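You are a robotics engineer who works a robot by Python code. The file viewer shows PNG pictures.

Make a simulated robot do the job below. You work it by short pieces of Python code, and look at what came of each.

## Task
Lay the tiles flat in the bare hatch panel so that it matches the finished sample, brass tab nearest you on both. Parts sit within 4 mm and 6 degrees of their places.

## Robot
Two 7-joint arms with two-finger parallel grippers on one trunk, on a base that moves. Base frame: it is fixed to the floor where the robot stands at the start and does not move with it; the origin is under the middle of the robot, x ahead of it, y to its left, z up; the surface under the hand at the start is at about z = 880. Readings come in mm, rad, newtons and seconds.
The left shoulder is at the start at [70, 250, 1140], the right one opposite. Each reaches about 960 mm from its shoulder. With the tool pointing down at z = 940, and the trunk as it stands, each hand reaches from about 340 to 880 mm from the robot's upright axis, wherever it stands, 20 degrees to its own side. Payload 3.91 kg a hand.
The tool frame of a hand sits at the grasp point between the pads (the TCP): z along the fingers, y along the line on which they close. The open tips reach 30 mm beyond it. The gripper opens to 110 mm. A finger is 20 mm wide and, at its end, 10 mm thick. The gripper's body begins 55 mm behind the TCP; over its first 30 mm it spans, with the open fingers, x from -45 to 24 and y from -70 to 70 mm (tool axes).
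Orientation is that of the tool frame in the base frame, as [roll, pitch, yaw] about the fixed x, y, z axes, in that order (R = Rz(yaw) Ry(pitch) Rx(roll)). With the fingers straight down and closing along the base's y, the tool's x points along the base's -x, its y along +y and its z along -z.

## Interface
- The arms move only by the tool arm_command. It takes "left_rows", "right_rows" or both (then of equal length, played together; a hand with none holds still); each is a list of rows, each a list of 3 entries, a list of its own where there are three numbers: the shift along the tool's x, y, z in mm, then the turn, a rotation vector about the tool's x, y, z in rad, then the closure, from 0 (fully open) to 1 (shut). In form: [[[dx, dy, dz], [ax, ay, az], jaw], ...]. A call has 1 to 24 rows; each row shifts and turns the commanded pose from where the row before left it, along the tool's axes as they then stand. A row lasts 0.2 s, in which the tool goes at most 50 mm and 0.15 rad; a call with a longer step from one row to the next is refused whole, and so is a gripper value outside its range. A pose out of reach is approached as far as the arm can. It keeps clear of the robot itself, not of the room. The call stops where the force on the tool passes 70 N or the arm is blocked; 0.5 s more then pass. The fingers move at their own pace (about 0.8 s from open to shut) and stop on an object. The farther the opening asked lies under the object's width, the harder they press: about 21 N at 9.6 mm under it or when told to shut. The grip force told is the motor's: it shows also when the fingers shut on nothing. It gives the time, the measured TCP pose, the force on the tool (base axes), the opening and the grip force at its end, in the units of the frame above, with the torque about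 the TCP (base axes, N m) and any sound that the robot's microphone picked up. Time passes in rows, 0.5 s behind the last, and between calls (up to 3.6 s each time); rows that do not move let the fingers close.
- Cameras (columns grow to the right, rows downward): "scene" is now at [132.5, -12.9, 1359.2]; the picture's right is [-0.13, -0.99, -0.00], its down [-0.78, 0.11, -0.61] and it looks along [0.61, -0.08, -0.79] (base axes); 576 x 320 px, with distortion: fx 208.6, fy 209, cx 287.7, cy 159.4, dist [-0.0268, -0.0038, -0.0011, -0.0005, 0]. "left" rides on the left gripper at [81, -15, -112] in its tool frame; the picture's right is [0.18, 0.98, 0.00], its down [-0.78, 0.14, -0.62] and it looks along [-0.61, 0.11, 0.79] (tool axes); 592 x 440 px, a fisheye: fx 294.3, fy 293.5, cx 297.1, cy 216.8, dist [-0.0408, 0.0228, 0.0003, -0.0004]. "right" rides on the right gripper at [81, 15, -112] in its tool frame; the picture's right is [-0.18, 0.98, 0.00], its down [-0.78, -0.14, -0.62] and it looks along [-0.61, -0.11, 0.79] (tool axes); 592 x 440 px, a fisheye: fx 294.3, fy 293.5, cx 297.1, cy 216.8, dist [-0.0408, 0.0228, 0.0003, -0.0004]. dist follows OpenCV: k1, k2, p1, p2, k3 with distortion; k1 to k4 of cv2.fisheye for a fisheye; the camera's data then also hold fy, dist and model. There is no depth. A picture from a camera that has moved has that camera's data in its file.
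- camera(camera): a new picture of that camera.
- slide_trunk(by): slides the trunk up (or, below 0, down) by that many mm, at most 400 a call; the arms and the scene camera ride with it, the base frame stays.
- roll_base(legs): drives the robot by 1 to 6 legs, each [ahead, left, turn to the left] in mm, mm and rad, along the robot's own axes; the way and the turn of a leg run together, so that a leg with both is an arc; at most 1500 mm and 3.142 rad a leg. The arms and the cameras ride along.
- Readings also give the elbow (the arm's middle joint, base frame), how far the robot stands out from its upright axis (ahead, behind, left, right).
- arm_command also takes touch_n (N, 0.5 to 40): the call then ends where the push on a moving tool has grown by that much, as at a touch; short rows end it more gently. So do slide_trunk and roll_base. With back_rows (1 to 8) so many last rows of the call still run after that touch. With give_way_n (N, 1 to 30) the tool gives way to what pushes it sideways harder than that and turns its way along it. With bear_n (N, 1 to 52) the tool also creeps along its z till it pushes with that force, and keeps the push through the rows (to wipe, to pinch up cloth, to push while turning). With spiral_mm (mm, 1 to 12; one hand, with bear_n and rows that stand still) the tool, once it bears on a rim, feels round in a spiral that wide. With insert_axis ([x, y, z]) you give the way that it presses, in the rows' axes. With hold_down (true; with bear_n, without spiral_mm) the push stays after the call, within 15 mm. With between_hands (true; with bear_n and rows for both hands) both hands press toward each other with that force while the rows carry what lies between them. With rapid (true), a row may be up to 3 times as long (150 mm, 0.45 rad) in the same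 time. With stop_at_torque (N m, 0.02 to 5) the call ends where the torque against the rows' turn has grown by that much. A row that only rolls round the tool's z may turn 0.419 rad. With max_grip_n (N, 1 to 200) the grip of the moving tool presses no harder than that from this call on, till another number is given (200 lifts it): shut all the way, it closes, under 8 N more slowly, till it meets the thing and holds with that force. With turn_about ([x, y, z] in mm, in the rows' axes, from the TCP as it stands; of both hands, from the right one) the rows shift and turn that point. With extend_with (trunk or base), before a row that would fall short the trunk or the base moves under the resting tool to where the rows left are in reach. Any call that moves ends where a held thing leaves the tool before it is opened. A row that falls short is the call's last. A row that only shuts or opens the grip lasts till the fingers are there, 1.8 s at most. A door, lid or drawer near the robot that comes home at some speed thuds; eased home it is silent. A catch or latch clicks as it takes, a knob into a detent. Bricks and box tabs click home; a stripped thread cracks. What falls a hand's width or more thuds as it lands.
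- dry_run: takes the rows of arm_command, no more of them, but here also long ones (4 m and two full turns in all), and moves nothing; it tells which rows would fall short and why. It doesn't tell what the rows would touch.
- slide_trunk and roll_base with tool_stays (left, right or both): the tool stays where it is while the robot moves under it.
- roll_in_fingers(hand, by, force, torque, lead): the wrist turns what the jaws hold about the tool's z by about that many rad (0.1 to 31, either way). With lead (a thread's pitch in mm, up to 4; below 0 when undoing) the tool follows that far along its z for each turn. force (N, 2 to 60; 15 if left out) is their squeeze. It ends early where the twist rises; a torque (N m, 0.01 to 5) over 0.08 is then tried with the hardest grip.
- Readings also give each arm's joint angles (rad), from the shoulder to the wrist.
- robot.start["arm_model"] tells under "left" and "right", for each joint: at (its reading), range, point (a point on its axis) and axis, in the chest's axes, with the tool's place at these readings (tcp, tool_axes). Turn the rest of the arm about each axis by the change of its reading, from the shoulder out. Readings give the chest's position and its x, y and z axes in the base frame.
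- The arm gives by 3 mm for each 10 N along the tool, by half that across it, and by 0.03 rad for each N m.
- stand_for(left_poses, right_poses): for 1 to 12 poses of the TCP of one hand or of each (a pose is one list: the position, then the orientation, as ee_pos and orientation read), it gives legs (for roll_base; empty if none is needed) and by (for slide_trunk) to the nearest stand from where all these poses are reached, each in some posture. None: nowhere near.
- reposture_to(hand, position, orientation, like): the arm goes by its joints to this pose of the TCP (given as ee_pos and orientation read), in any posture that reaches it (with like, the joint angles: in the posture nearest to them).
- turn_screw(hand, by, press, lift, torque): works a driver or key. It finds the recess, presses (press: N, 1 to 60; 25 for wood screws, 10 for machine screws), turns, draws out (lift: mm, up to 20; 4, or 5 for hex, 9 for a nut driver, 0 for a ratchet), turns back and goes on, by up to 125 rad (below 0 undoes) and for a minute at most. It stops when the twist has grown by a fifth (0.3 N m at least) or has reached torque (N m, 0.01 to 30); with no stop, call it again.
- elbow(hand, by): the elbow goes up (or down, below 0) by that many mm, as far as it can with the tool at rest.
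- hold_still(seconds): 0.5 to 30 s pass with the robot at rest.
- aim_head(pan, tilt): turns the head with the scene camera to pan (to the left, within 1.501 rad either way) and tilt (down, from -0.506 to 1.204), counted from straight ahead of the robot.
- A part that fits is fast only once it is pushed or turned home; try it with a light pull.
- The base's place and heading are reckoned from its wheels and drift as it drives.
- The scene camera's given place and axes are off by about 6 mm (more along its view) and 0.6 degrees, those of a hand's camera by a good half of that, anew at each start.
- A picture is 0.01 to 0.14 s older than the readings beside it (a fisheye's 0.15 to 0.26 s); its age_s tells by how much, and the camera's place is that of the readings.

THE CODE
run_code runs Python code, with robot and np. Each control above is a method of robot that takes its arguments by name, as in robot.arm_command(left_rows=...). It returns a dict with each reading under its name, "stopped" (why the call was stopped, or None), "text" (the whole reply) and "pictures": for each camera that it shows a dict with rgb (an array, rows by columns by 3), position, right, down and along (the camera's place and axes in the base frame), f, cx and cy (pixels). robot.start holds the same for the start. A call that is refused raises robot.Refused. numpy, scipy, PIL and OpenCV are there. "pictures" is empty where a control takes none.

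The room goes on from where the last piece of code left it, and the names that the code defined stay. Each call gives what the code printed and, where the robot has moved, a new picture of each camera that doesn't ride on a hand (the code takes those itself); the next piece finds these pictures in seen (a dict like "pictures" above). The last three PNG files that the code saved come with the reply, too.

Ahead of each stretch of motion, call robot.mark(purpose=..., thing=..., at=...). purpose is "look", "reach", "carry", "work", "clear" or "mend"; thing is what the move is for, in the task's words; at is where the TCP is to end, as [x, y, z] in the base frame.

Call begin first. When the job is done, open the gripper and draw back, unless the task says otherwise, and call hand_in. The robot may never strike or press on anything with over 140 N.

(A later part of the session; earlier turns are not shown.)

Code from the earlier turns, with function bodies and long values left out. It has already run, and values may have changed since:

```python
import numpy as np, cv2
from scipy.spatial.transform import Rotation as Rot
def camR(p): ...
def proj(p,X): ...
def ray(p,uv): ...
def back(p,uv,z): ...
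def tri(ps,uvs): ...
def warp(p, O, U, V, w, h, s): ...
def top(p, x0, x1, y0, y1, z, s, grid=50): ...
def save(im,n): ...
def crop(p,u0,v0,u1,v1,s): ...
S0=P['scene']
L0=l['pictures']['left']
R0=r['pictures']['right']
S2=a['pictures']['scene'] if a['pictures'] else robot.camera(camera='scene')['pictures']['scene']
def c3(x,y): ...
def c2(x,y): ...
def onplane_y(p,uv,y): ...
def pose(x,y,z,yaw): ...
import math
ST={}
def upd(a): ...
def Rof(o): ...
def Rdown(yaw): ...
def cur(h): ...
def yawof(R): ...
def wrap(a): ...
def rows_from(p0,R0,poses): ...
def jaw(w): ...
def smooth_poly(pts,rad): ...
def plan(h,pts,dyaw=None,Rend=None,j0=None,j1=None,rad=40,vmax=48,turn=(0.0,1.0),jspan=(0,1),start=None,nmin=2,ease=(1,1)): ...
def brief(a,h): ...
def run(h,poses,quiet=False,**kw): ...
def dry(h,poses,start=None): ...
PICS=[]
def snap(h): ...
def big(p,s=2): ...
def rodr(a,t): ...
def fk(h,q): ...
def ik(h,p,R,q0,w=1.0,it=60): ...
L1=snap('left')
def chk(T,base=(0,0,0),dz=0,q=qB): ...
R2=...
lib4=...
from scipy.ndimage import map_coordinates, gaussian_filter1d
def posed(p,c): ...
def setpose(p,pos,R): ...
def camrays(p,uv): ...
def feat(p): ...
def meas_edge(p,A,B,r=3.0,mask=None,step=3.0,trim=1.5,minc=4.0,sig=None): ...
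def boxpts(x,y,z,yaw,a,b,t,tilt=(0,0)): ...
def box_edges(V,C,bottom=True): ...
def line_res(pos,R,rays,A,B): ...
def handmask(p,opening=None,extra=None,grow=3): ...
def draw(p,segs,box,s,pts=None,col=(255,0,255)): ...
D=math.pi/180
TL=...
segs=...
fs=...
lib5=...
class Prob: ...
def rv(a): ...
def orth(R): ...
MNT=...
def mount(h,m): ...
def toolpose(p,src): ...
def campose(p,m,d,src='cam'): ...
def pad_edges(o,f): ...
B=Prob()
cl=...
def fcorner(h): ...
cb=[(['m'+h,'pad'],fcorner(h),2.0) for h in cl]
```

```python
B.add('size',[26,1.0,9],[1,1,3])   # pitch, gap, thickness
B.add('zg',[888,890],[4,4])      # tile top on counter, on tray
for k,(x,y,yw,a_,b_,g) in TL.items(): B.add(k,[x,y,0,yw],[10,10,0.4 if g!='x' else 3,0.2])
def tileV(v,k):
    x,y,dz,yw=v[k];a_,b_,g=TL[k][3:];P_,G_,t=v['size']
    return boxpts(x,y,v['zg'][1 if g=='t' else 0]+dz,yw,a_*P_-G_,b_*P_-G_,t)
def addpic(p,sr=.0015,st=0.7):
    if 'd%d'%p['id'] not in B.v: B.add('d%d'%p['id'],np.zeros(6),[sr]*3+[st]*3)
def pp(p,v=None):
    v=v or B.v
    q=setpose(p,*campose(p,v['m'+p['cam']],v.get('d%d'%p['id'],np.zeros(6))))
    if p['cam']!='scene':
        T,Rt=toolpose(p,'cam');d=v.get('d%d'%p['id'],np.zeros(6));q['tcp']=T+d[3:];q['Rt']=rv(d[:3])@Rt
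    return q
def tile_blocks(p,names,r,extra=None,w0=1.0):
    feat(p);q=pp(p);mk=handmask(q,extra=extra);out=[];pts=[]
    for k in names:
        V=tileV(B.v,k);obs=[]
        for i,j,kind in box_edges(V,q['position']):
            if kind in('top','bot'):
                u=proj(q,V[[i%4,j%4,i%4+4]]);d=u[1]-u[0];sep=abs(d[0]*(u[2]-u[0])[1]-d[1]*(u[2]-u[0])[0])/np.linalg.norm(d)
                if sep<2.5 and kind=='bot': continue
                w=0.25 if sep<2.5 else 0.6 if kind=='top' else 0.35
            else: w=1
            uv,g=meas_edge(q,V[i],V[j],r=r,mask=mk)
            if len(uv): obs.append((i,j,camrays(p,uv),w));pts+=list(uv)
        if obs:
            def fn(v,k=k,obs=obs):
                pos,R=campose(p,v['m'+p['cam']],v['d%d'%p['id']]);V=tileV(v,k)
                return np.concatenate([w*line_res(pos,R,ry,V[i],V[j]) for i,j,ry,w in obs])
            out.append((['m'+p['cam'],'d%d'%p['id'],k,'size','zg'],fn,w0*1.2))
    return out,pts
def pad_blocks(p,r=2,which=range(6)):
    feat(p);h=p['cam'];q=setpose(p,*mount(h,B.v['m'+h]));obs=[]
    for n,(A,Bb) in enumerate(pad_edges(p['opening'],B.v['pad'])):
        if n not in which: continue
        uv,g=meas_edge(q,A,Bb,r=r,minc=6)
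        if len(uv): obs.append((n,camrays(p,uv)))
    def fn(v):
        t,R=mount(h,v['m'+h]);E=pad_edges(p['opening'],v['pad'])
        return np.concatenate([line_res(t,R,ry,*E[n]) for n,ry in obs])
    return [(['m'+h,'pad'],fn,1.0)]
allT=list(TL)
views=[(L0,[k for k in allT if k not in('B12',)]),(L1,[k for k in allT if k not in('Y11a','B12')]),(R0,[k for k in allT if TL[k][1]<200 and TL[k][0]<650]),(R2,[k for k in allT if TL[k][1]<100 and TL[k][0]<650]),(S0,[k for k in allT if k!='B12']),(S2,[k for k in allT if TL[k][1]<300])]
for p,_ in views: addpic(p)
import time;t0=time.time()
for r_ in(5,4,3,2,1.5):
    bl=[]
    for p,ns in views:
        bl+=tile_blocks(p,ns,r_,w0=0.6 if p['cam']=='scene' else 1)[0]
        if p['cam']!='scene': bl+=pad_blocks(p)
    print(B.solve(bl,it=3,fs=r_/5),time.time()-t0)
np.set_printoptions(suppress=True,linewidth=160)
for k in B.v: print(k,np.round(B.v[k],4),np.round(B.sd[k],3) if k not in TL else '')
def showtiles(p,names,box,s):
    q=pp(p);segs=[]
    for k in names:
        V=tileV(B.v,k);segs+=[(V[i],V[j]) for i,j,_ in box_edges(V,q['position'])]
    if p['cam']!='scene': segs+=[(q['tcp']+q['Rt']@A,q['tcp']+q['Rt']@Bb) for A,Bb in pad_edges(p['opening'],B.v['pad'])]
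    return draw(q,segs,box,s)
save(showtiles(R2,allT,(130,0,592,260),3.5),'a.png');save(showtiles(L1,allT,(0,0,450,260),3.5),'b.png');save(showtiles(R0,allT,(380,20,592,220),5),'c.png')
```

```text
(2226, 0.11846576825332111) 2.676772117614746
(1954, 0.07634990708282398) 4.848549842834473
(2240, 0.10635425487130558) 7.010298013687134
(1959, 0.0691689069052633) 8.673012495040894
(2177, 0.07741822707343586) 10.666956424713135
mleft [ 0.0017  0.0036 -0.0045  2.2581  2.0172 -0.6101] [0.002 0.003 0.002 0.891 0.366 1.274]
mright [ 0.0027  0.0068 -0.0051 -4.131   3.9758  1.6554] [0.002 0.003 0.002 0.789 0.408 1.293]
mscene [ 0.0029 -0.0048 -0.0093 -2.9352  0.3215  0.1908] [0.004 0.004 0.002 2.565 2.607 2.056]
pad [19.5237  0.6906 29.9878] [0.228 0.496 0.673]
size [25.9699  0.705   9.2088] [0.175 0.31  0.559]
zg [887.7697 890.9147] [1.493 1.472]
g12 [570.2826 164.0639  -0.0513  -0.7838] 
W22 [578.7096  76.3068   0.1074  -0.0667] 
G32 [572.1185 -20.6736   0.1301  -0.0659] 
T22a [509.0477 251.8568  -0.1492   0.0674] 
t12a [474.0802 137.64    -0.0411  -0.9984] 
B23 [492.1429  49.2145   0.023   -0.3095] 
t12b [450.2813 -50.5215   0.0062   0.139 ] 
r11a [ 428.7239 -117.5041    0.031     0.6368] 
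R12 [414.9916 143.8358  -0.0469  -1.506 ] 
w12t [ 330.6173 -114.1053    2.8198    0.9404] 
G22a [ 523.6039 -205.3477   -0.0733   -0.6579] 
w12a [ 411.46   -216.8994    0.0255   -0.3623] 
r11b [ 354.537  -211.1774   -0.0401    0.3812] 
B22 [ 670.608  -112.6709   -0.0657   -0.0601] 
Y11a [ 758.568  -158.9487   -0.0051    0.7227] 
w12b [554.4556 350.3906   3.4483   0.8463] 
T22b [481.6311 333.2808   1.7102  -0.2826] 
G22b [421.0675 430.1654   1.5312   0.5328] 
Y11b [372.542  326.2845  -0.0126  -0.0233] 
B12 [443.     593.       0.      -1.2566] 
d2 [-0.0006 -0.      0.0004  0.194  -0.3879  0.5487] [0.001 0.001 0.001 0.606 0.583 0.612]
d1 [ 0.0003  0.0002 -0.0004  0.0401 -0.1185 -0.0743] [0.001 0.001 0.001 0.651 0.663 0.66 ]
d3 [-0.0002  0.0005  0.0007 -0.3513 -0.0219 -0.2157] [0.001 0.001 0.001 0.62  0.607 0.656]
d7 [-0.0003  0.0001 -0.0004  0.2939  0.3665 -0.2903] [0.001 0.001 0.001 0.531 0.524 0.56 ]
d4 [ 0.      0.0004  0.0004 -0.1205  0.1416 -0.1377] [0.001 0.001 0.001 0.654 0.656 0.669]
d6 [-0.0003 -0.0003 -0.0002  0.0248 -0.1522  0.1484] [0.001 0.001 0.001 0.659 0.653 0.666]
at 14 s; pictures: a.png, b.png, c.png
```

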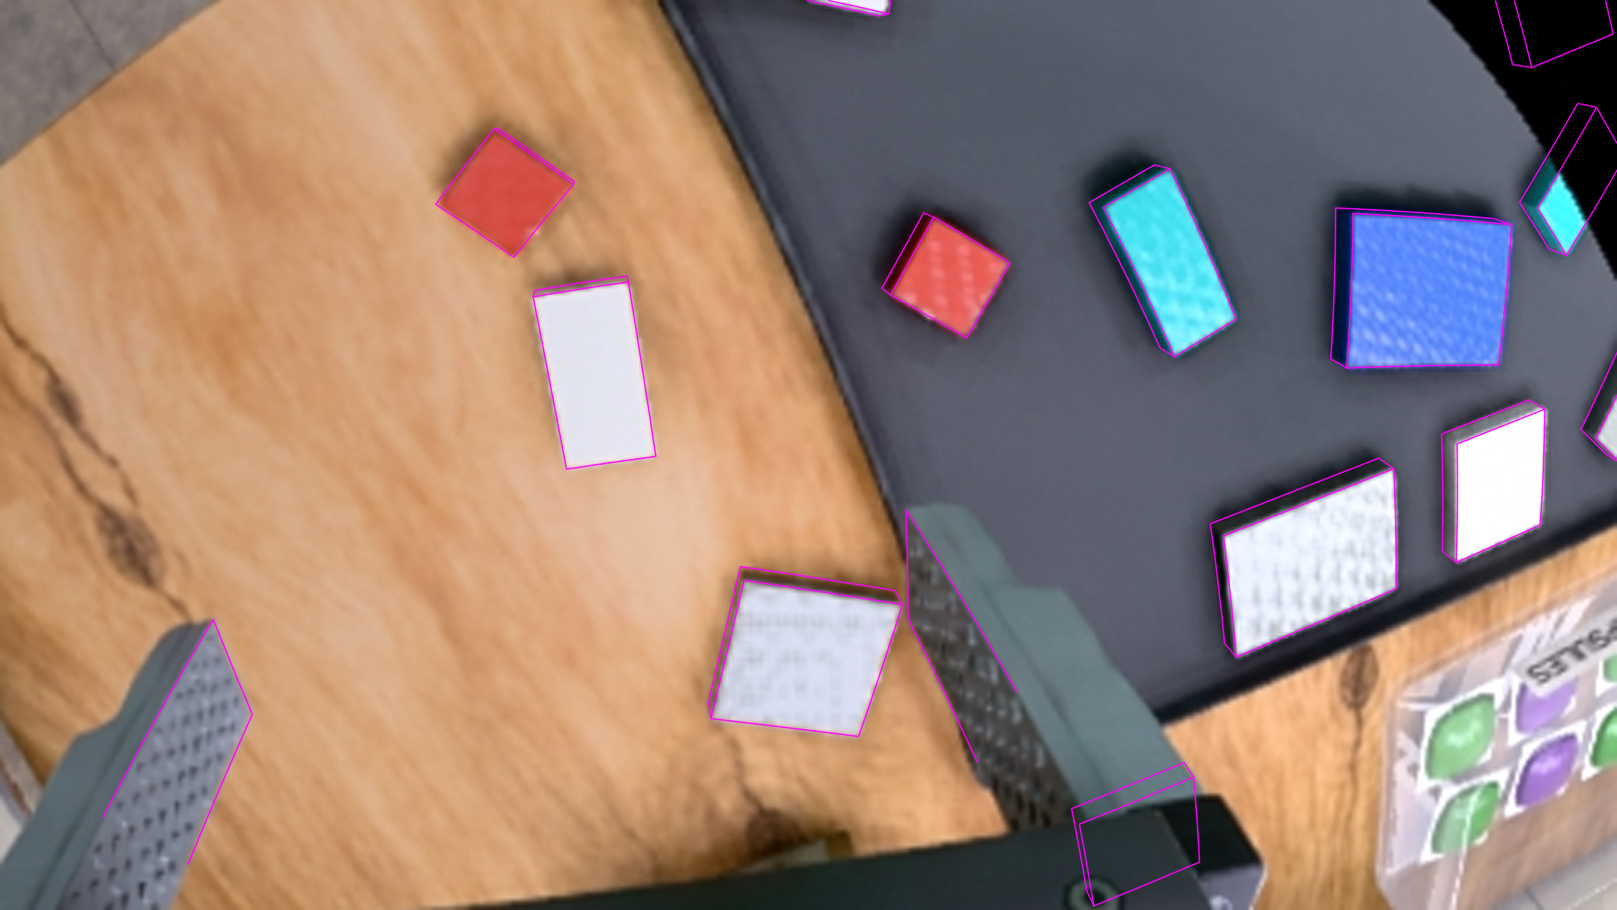

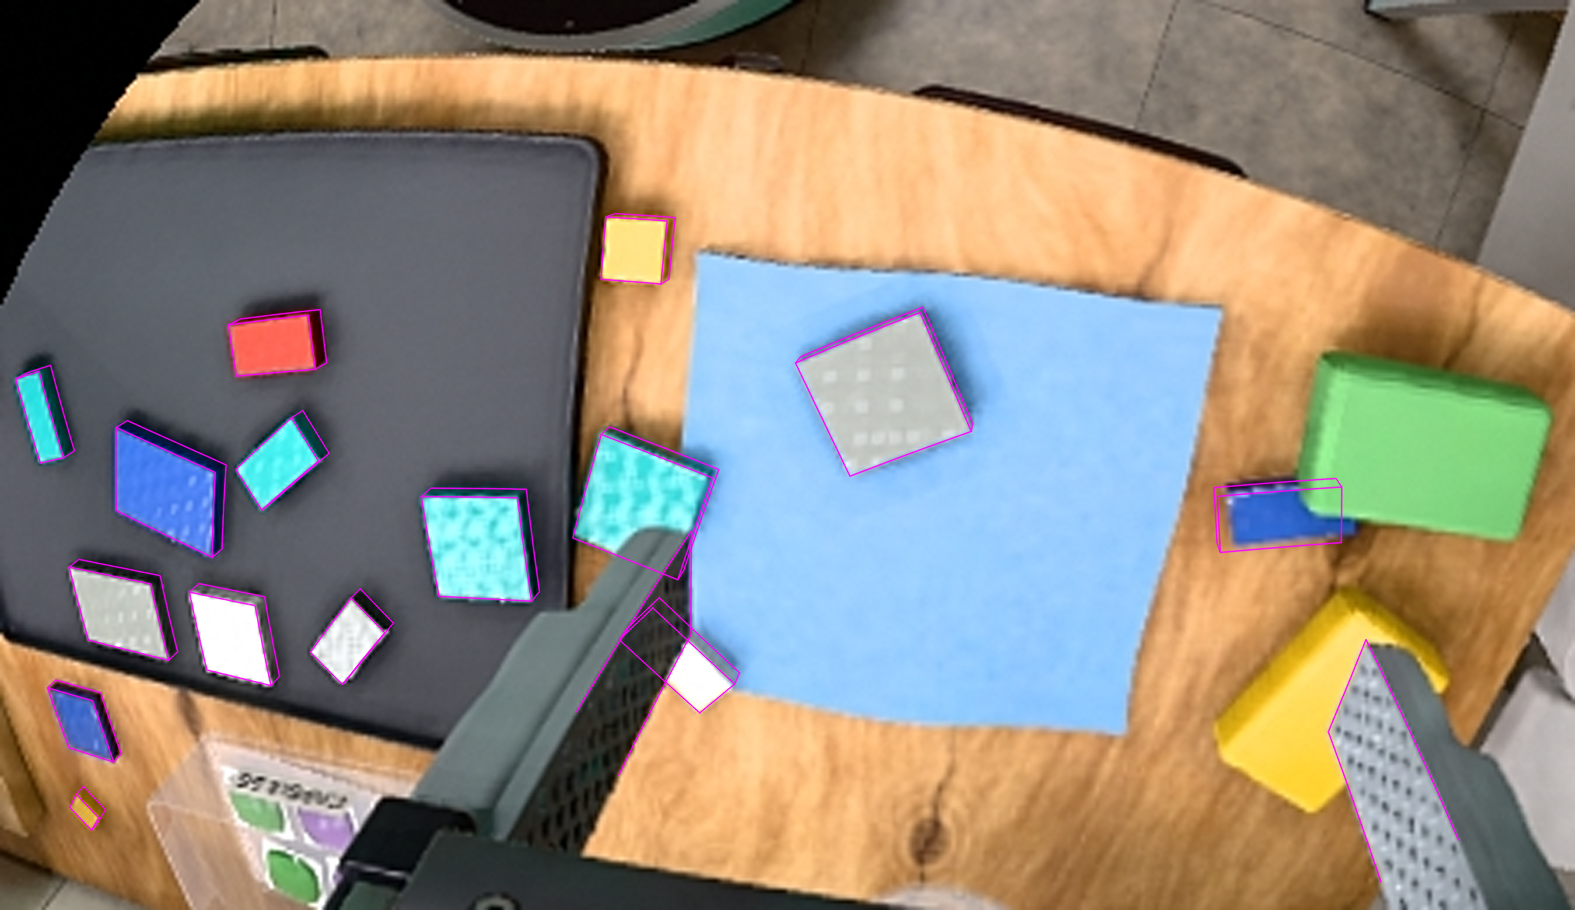

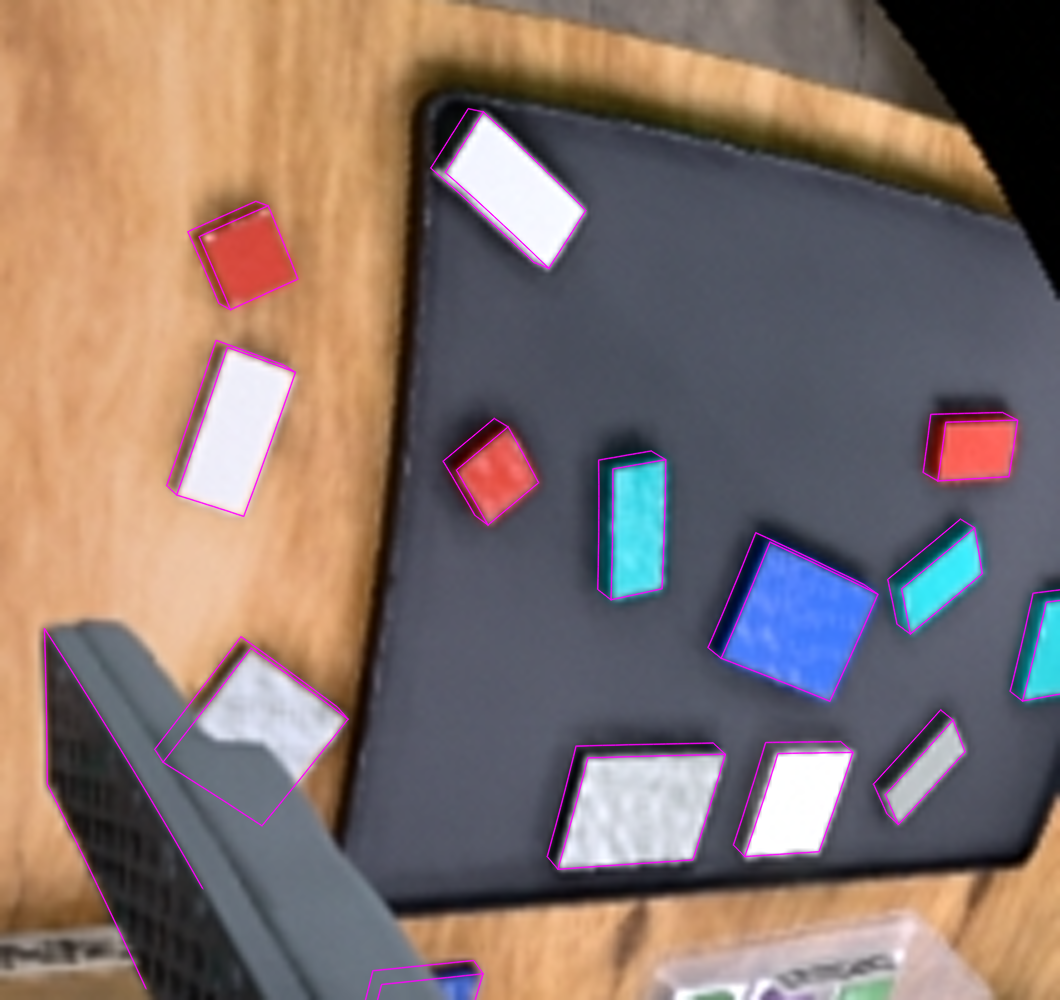

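```python
lib6=r'''
H='right'
LAST={}
def look():
    p=snap(H); LAST['p']=p; LAST['t']=ST['time_s']; return p
def tpose():
    """tool pose as the hand camera's data give it"""
    if LAST.get('t')!=ST['time_s']: look()
    return toolpose(LAST['p'],'cam')
def go(poses,quiet=True,**kw):
    p0,R0=tpose(); rows=rows_from(p0,R0,poses)
    n=len(rows); k=math.ceil(n/24); sz=math.ceil(n/k)
    for i in range(0,n,sz):
        a=upd(robot.arm_command(right_rows=rows[i:i+sz],**kw))
        if a['stopped']: break
    T,R=tpose();q,Q,_=poses[-1]
    print('t %.1f rows %d'%(a['time_s'],n),'stop',a['stopped'],'at',np.round(T,2),'err',np.round(T-q,2),'rot err',np.round(Rot.from_matrix(R@Q.T).as_rotvec(),4),'F',a['right_ft_force'],'open',a['right_opening'],'grip',a['right_grasp_force'],'read-cam',np.round(np.array(a['right_ee_pos'])-T,1))
    extra=[ln for ln in a['text'].split('\n') if not ln.startswith(('time_s','left_','right_','trunk travel','robot x','stands out','chest','head pan'))]
    if extra or not quiet: print('   ',extra,a['right_joint angles'],a['right_elbow'],a['chest position'])
    return a
def pl(pts,**kw): return plan(H,pts,start=tpose(),**kw)
def dr(poses):
    p0,R0=tpose();k=max(1,math.ceil(len(poses)/24));ps=poses[::-1][::k][::-1]
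    return robot.dry_run(right_rows=rows_from(p0,R0,ps))['text']
'''
open('lib6.py','w').write(lib6); exec(lib6)
x,y,dz,yw=B.v['w12a']; zt=B.v['zg'][0]+dz
ps=pl([[x,y,zt+30+20]],Rend=Rdown(yw),j0=0,j1=jaw(38),jspan=(0,0.4),vmax=35)
print(dr(ps))
a=go(ps,quiet=False)
R3=LAST['p'];addpic(R3)
save(showtiles(R3,allT,(150,0,450,260),4),'a.png')
```

```text
every row is in reach
t 15.3 rows 5 stop None at [ 411.8  -216.3   938.55] err [0.34 0.6  0.75] rot err [0.0045 0.0009 0.0089] F [0.0, -0.5, 0.3] open 38.0 grip 0.0 read-cam [-0.3  0.9 -0.1]
    ["right joints allow a turn about the tool's z of: [1.222, -4.712]"] [1.737, 0.979, -1.785, 2.337, 1.583, -1.449, 1.7] [306.2, -571.4, 1173.6] [3.8, -0.2, 1137.9]
at 15 s; pictures: scene, a.png
```

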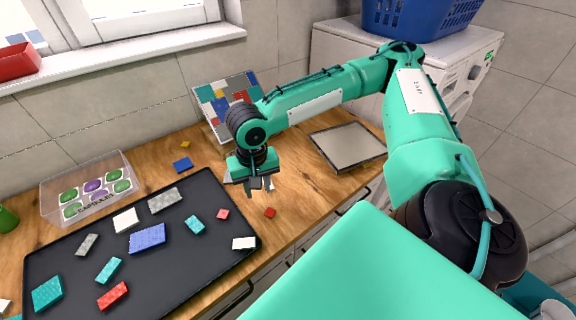

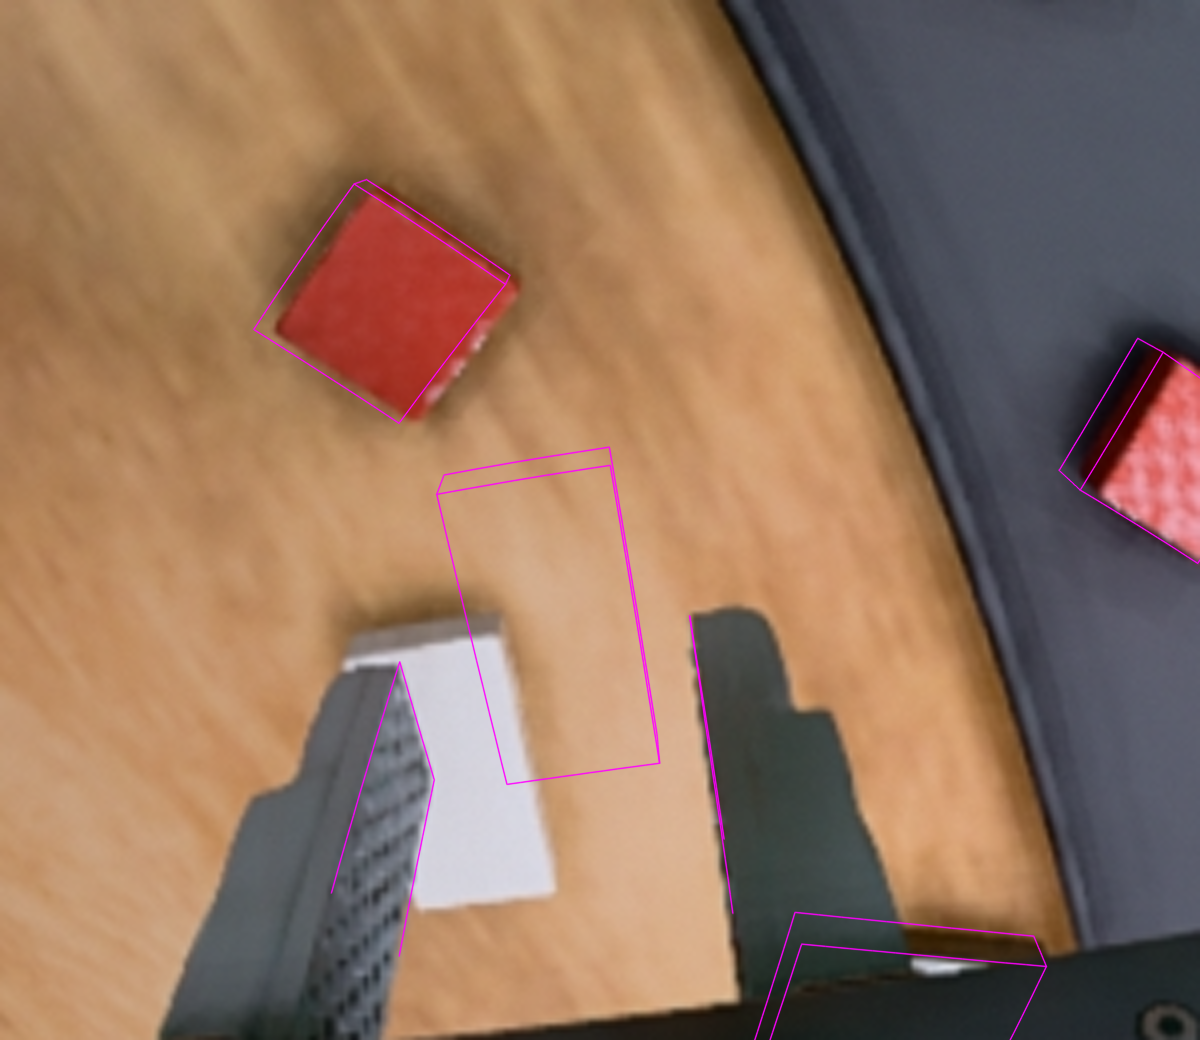

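```python
R4=look();addpic(R4);S3=snap('scene');addpic(S3)
print(R4['age_s'],R3['age_s'],R4['position'],R3['position'])
save(showtiles(R4,allT,(0,0,592,300),3),'a.png')
save(np.hstack([top(pp(R2),300,600,-320,-80,888,3),top(pp(R4),300,600,-320,-80,888,3)]),'b.png')
save(np.vstack([showtiles(S2,allT,(0,120,300,320),4),showtiles(S3,allT,(0,120,300,320),4)]),'c.png')
```

```text
0.204 0.204 [ 341.1 -174.7 1050.8] [ 341.1 -174.7 1050.8]
at 15 s; pictures: a.png, b.png, c.png
```

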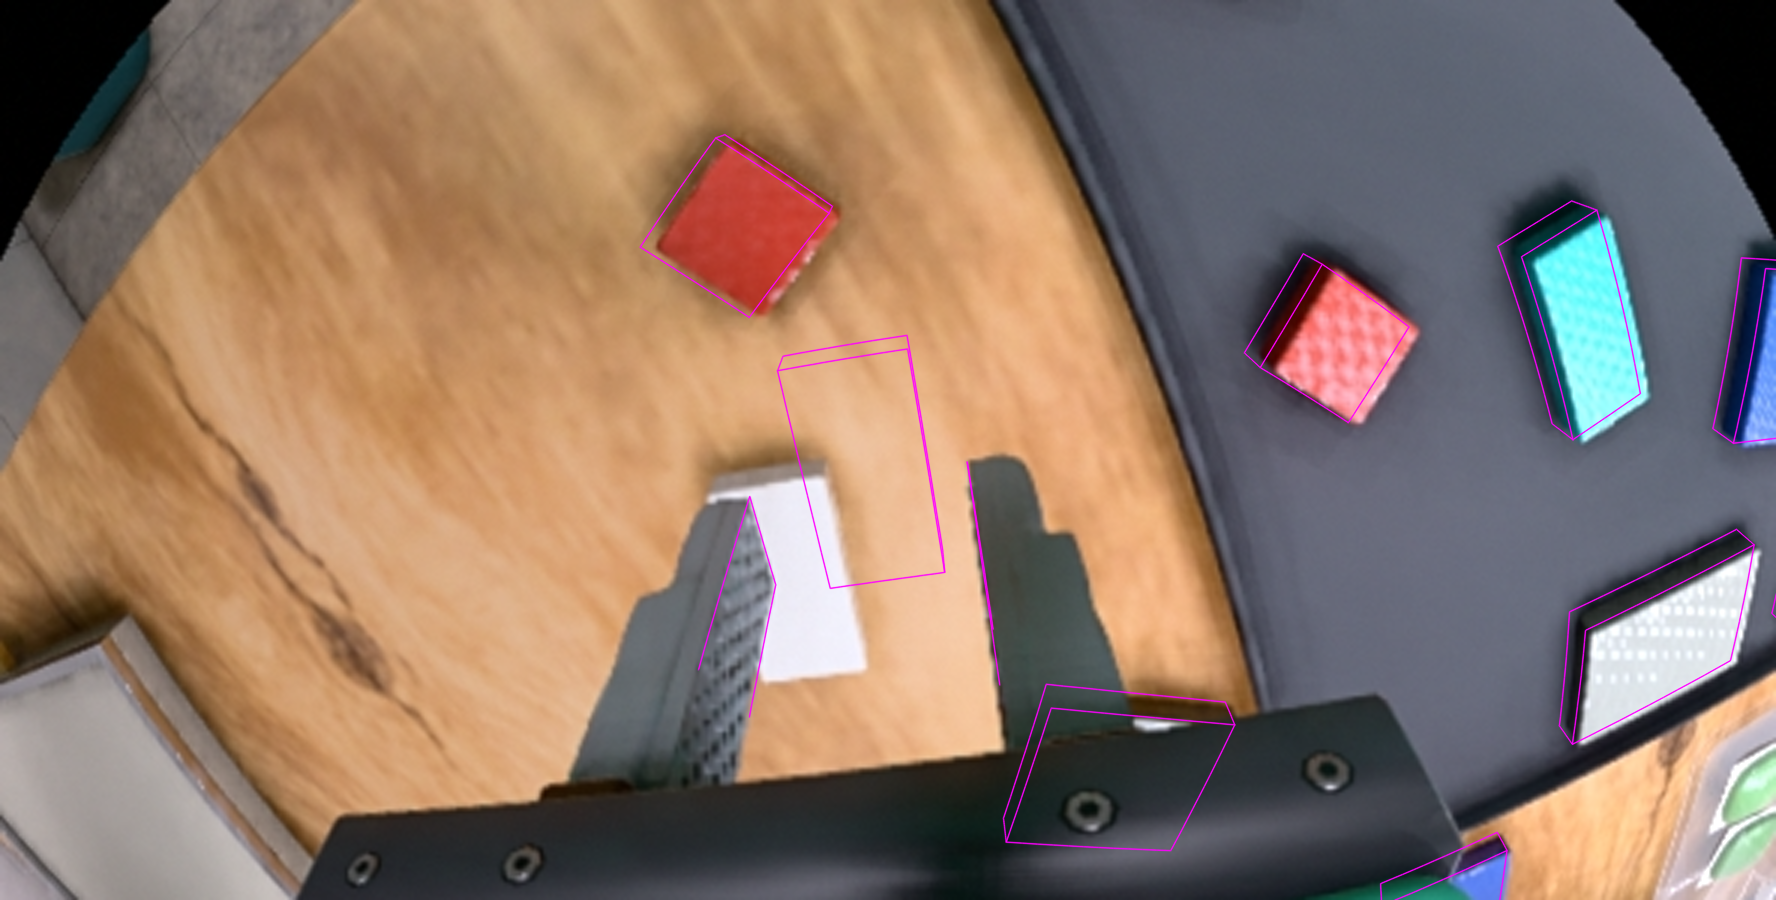

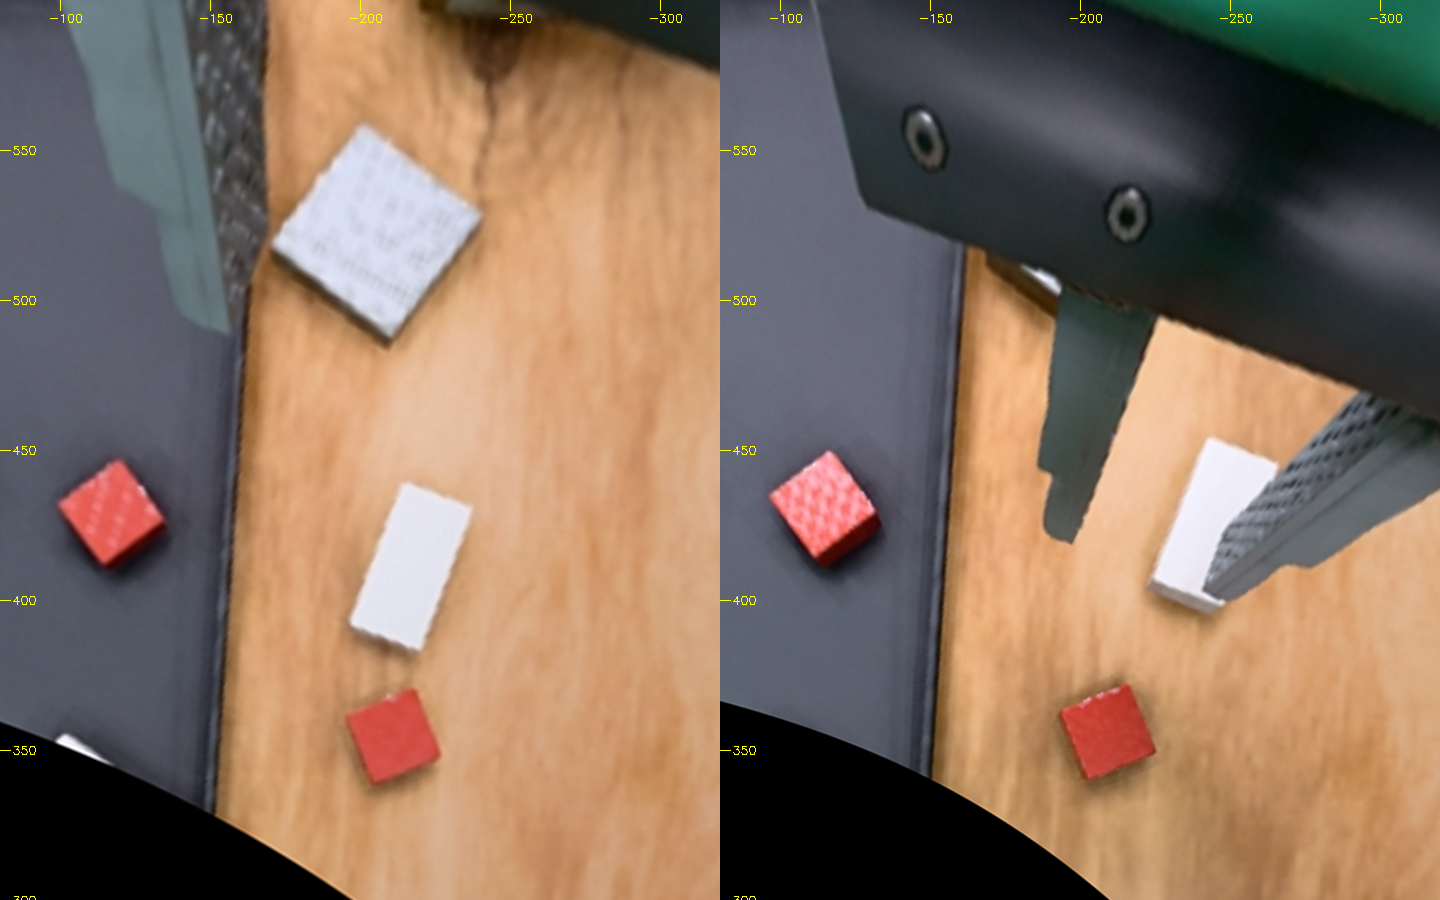

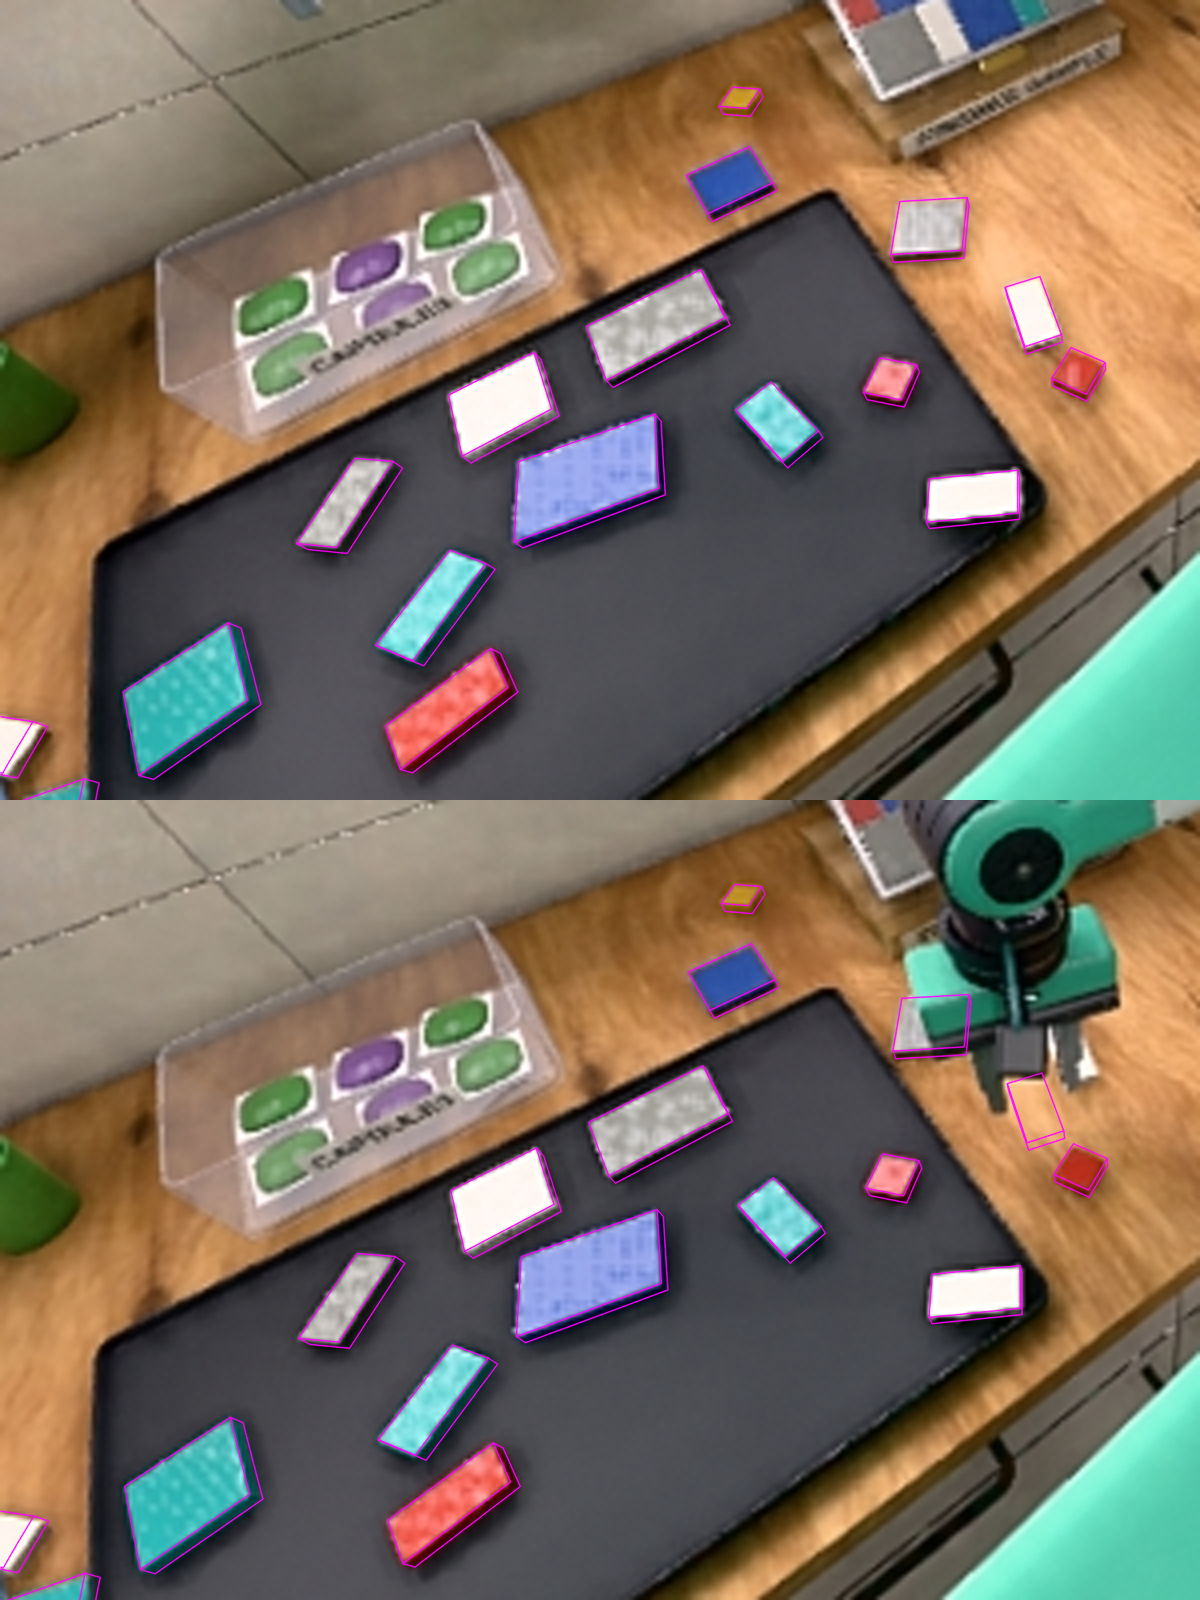

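```python
print(np.abs(R3['rgb'].astype(int)-R4['rgb']).mean())
a=upd(robot.hold_still(seconds=0.5)); R5=look(); addpic(R5,.003,1.5)
print(toolpose(R5,'cam')[0],toolpose(R4,'cam')[0],a['right_ee_pos'],a['right_orientation'],Rot.from_matrix(toolpose(R5,'cam')[1]).as_euler('xyz'))
B.add('w12a_old',B.v['w12a'].copy(),[10,10,.4,.2]);TL['w12a_old']=TL['w12a']
views=[(p,[('w12a_old' if k=='w12a' else k) for k in ns]) for p,ns in views]
B.add('w12a',[427,-244,0,-0.40],[10,10,.4,.2])
ns=['w12a','r11b','r11a','t12b','G32','B23']
for p in(R4,R5):
    B.add('d%d'%p['id'],np.zeros(6),[.003]*3+[2]*3)
    for r_ in(7,5,3,2,1.5):
        o=B.solve(tile_blocks(p,ns,r_)[0],it=3,fs=r_/5,free=['d%d'%p['id'],'w12a'])
    print(o,np.round(B.v['d%d'%p['id']],4),B.v['w12a'])
save(showtiles(R5,ns,(150,0,592,260),4),'a.png')
```

```text
13.295343212530712
[ 412.04610126 -216.55658073  938.75901036] [ 411.79921719 -216.30145049  938.54609135] [411.7, -215.6, 938.7] [3.139, -0.002, 2.787] [ 3.13724362 -0.00218619  2.78830187]
(323, 0.10722993007611795) [-0.0025  0.0009 -0.0007 -1.6319 -2.0257 -0.6917] [ 424.44659745 -246.94819468   -0.02827517   -0.37564974]
(277, 0.111437529923898) [-0.002   0.0007 -0.0003 -1.5573 -1.8854 -0.5951] [ 427.  -244.    -0.    -0.4]
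at 16 s; pictures: scene, a.png
```

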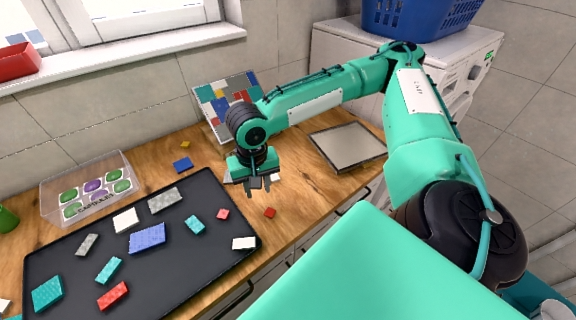

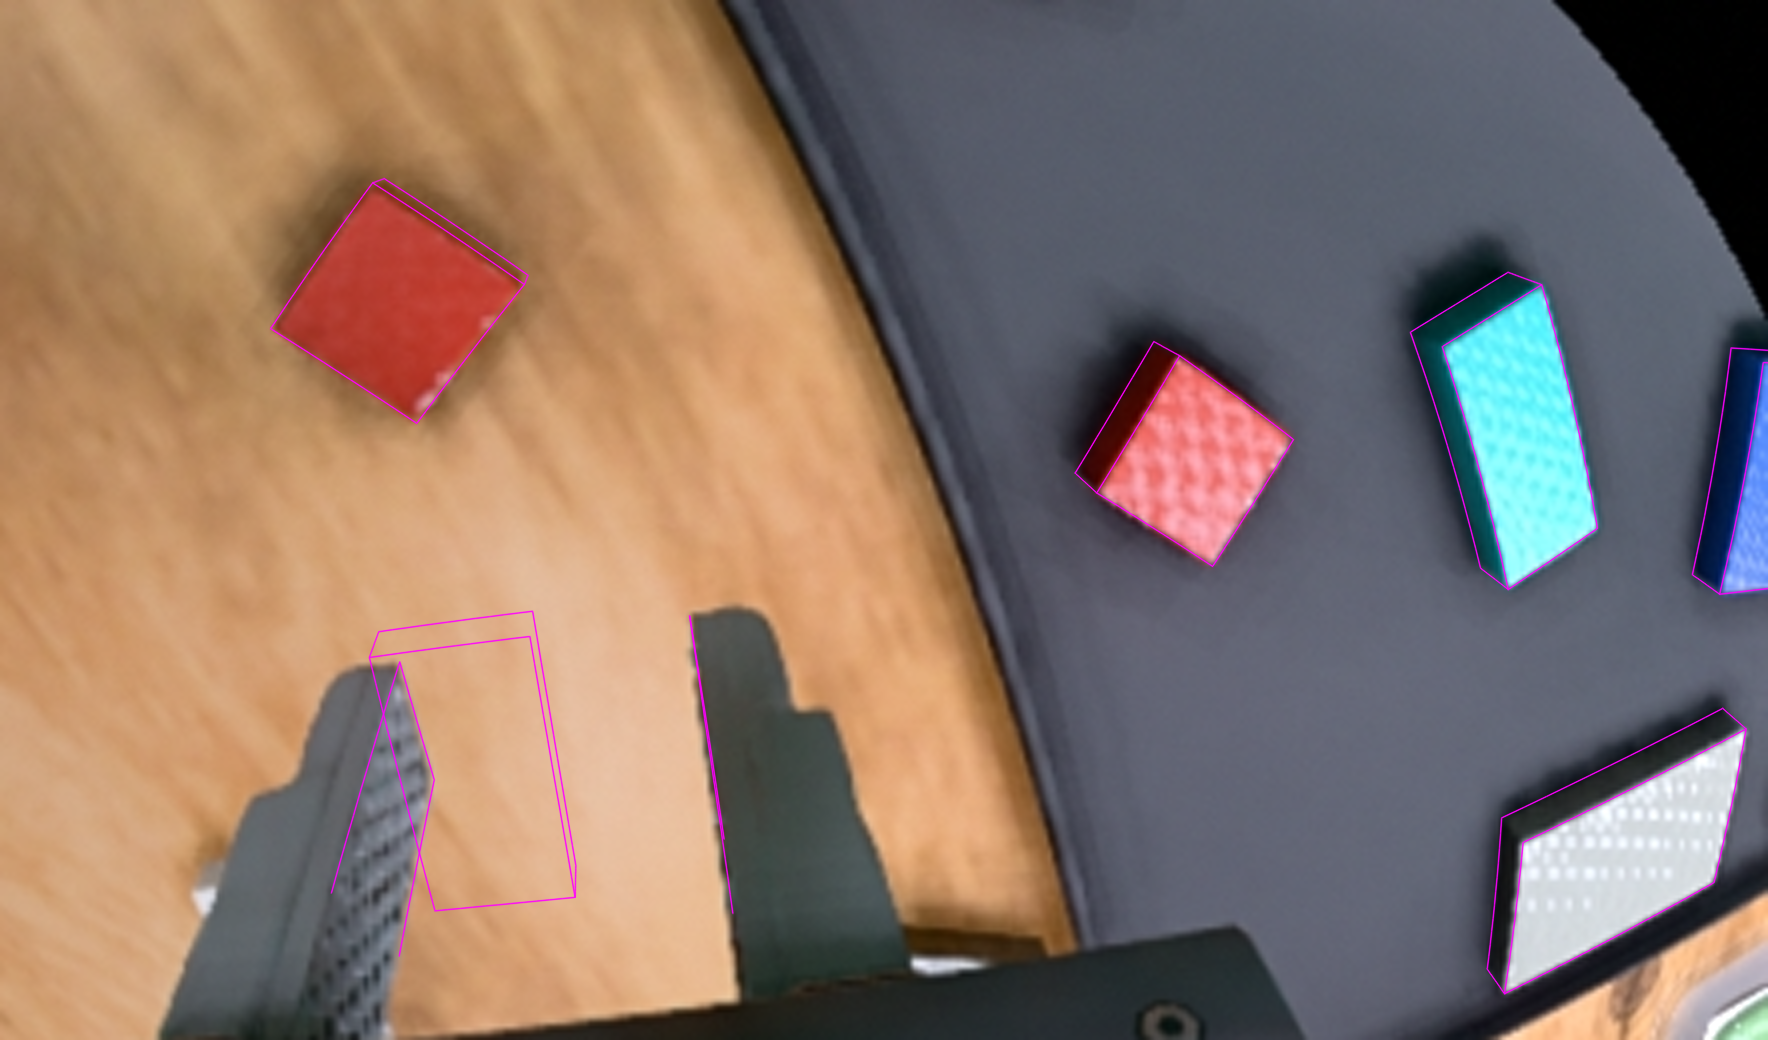

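```python
S4=seen['scene'];S4['cam']='scene';S4['id']=len(PICS);PICS.append(S4);addpic(S4)
a=upd(robot.hold_still(seconds=1.5)); print([ln for ln in a['text'].split('\n') if not ln.startswith(('left_','right_'))])
S5=snap('scene');addpic(S5);R6=look();addpic(R6,.003,2)
save(np.hstack([top(pp(S4),300,620,-480,-150,888,2.4),top(pp(S5),300,620,-480,-150,888,2.4)]),'a.png')
save(big(R6),'b.png')
```

```text
['time_s: 17.4', 'trunk travel left (down, up): [-575.0, 365.0]', 'robot x, y, heading: [-0.7, 1.2, 0.003]', 'stands out: [459.0, 290.0, 722.0, 644.0]', 'chest position: [3.7, -0.1, 1137.9]', 'chest axes: [[1.0, 0.0, -0.0026], [0.0, 1.0, -0.0007], [0.0026, 0.0007, 1.0]]', 'head pan, tilt: [-0.75, 0.798]']
at 17 s; pictures: scene, a.png, b.png
```

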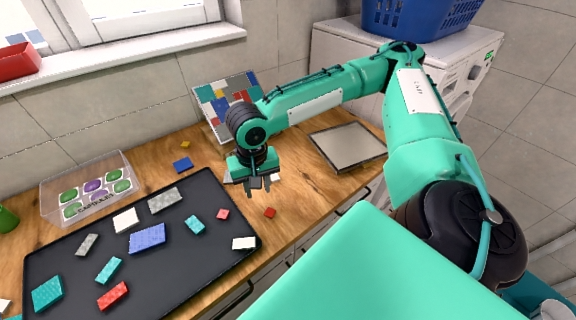

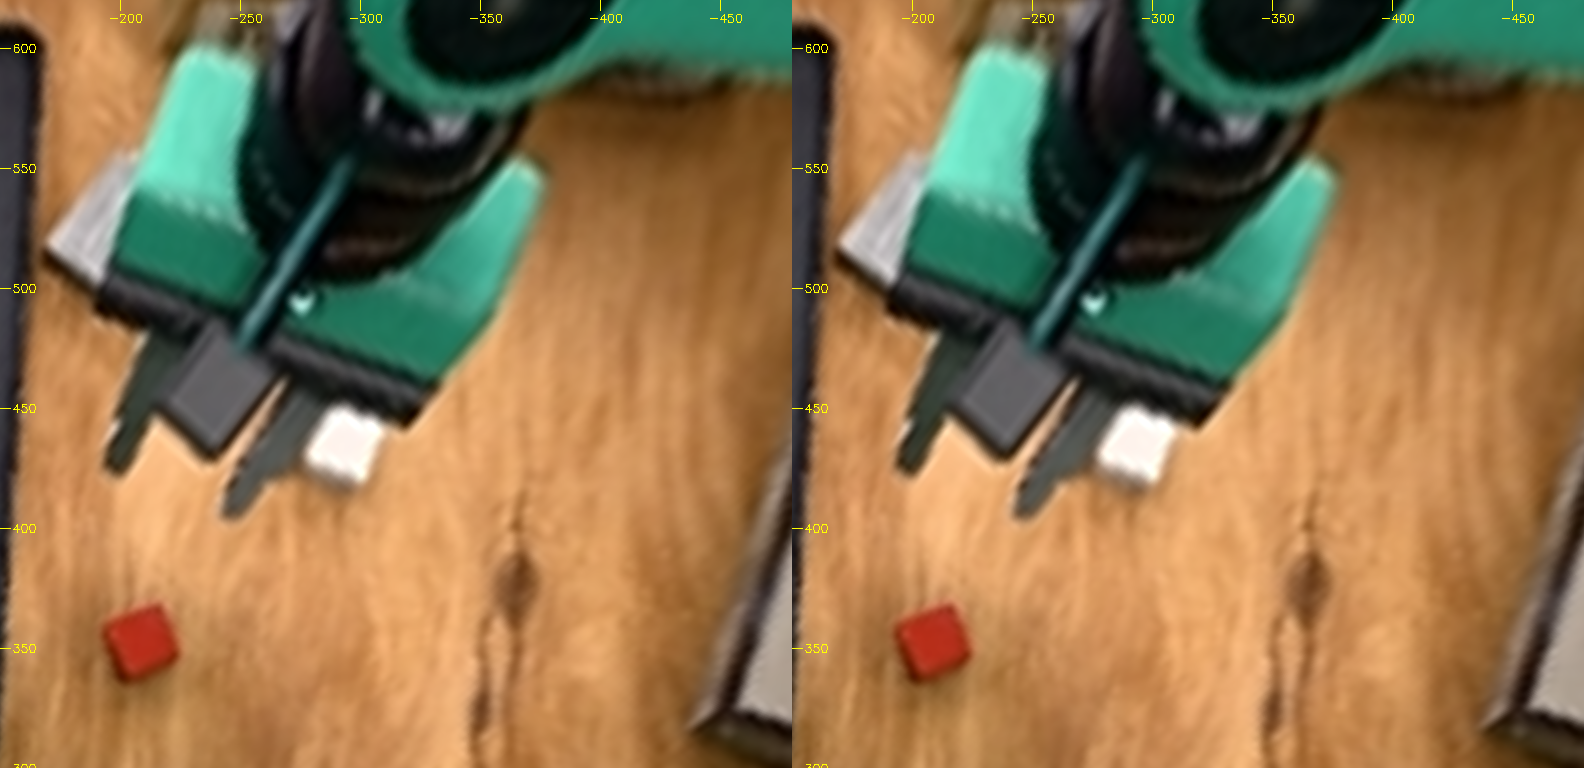

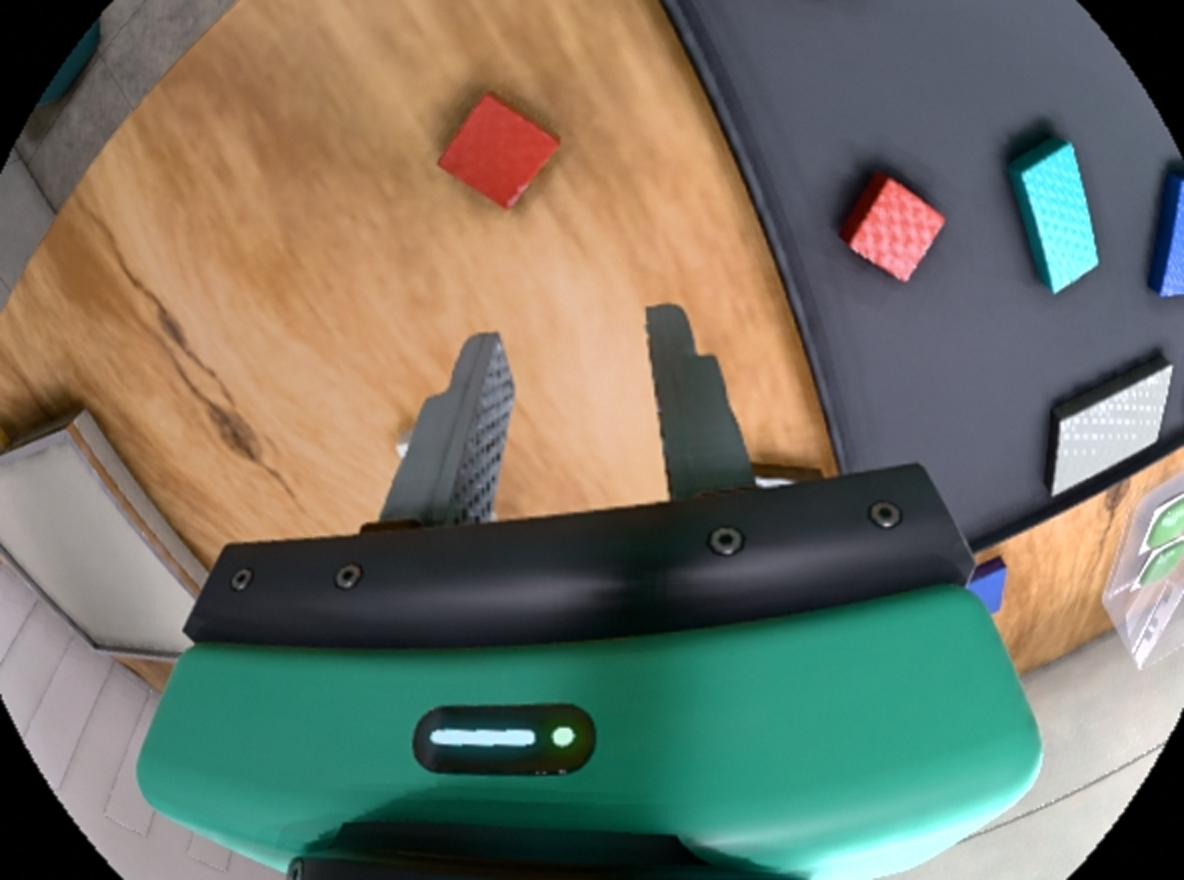

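```python
robot.mark(purpose="reach",thing="narrow white tile",at=[448,-298,914])
B.add('w12a',[448,-298.5,0,-0.38],[10,10,.4,.2])
ps=pl([[448,-298.5,938]],Rend=Rdown(-0.38),j0=jaw(38),j1=jaw(38),vmax=35);ps.append(ps[-1])
a=go(ps);R7=LAST['p'];addpic(R7,.003,2)
for r_ in(8,6,4,2,1.5):
    o=B.solve(tile_blocks(R7,['w12a','r11b','r11a'],r_)[0],it=3,fs=r_/5,free=['d%d'%R7['id'],'w12a'])
print(o,np.round(B.v['d%d'%R7['id']],4),B.v['w12a'])
save(showtiles(R7,allT,(0,0,592,280),3),'a.png')
```

```text
t 18.5 rows 4 stop None at [ 446.49 -298.94  938.89] err [-1.51 -0.44  0.89] rot err [ 0.0017 -0.0038 -0.0022] F [-0.9, 0.1, 0.3] open 38.0 grip 0.0 read-cam [-0.2  0.8 -2.1]
    ["right joints allow a turn about the tool's z of: [1.571, -4.363]"] [1.773, 1.164, -1.822, 2.229, 1.59, -1.468, 1.436] [241.8, -611.3, 1163.9] [3.0, 0.5, 1135.1]
(108, 0.06577219204210527) [-0.001  -0.0001 -0.0002  0.7664 -2.4272 -1.4628] [ 449.2965187  -299.80759171   -0.01049866   -0.37360865]
at 18 s; pictures: scene, a.png
```

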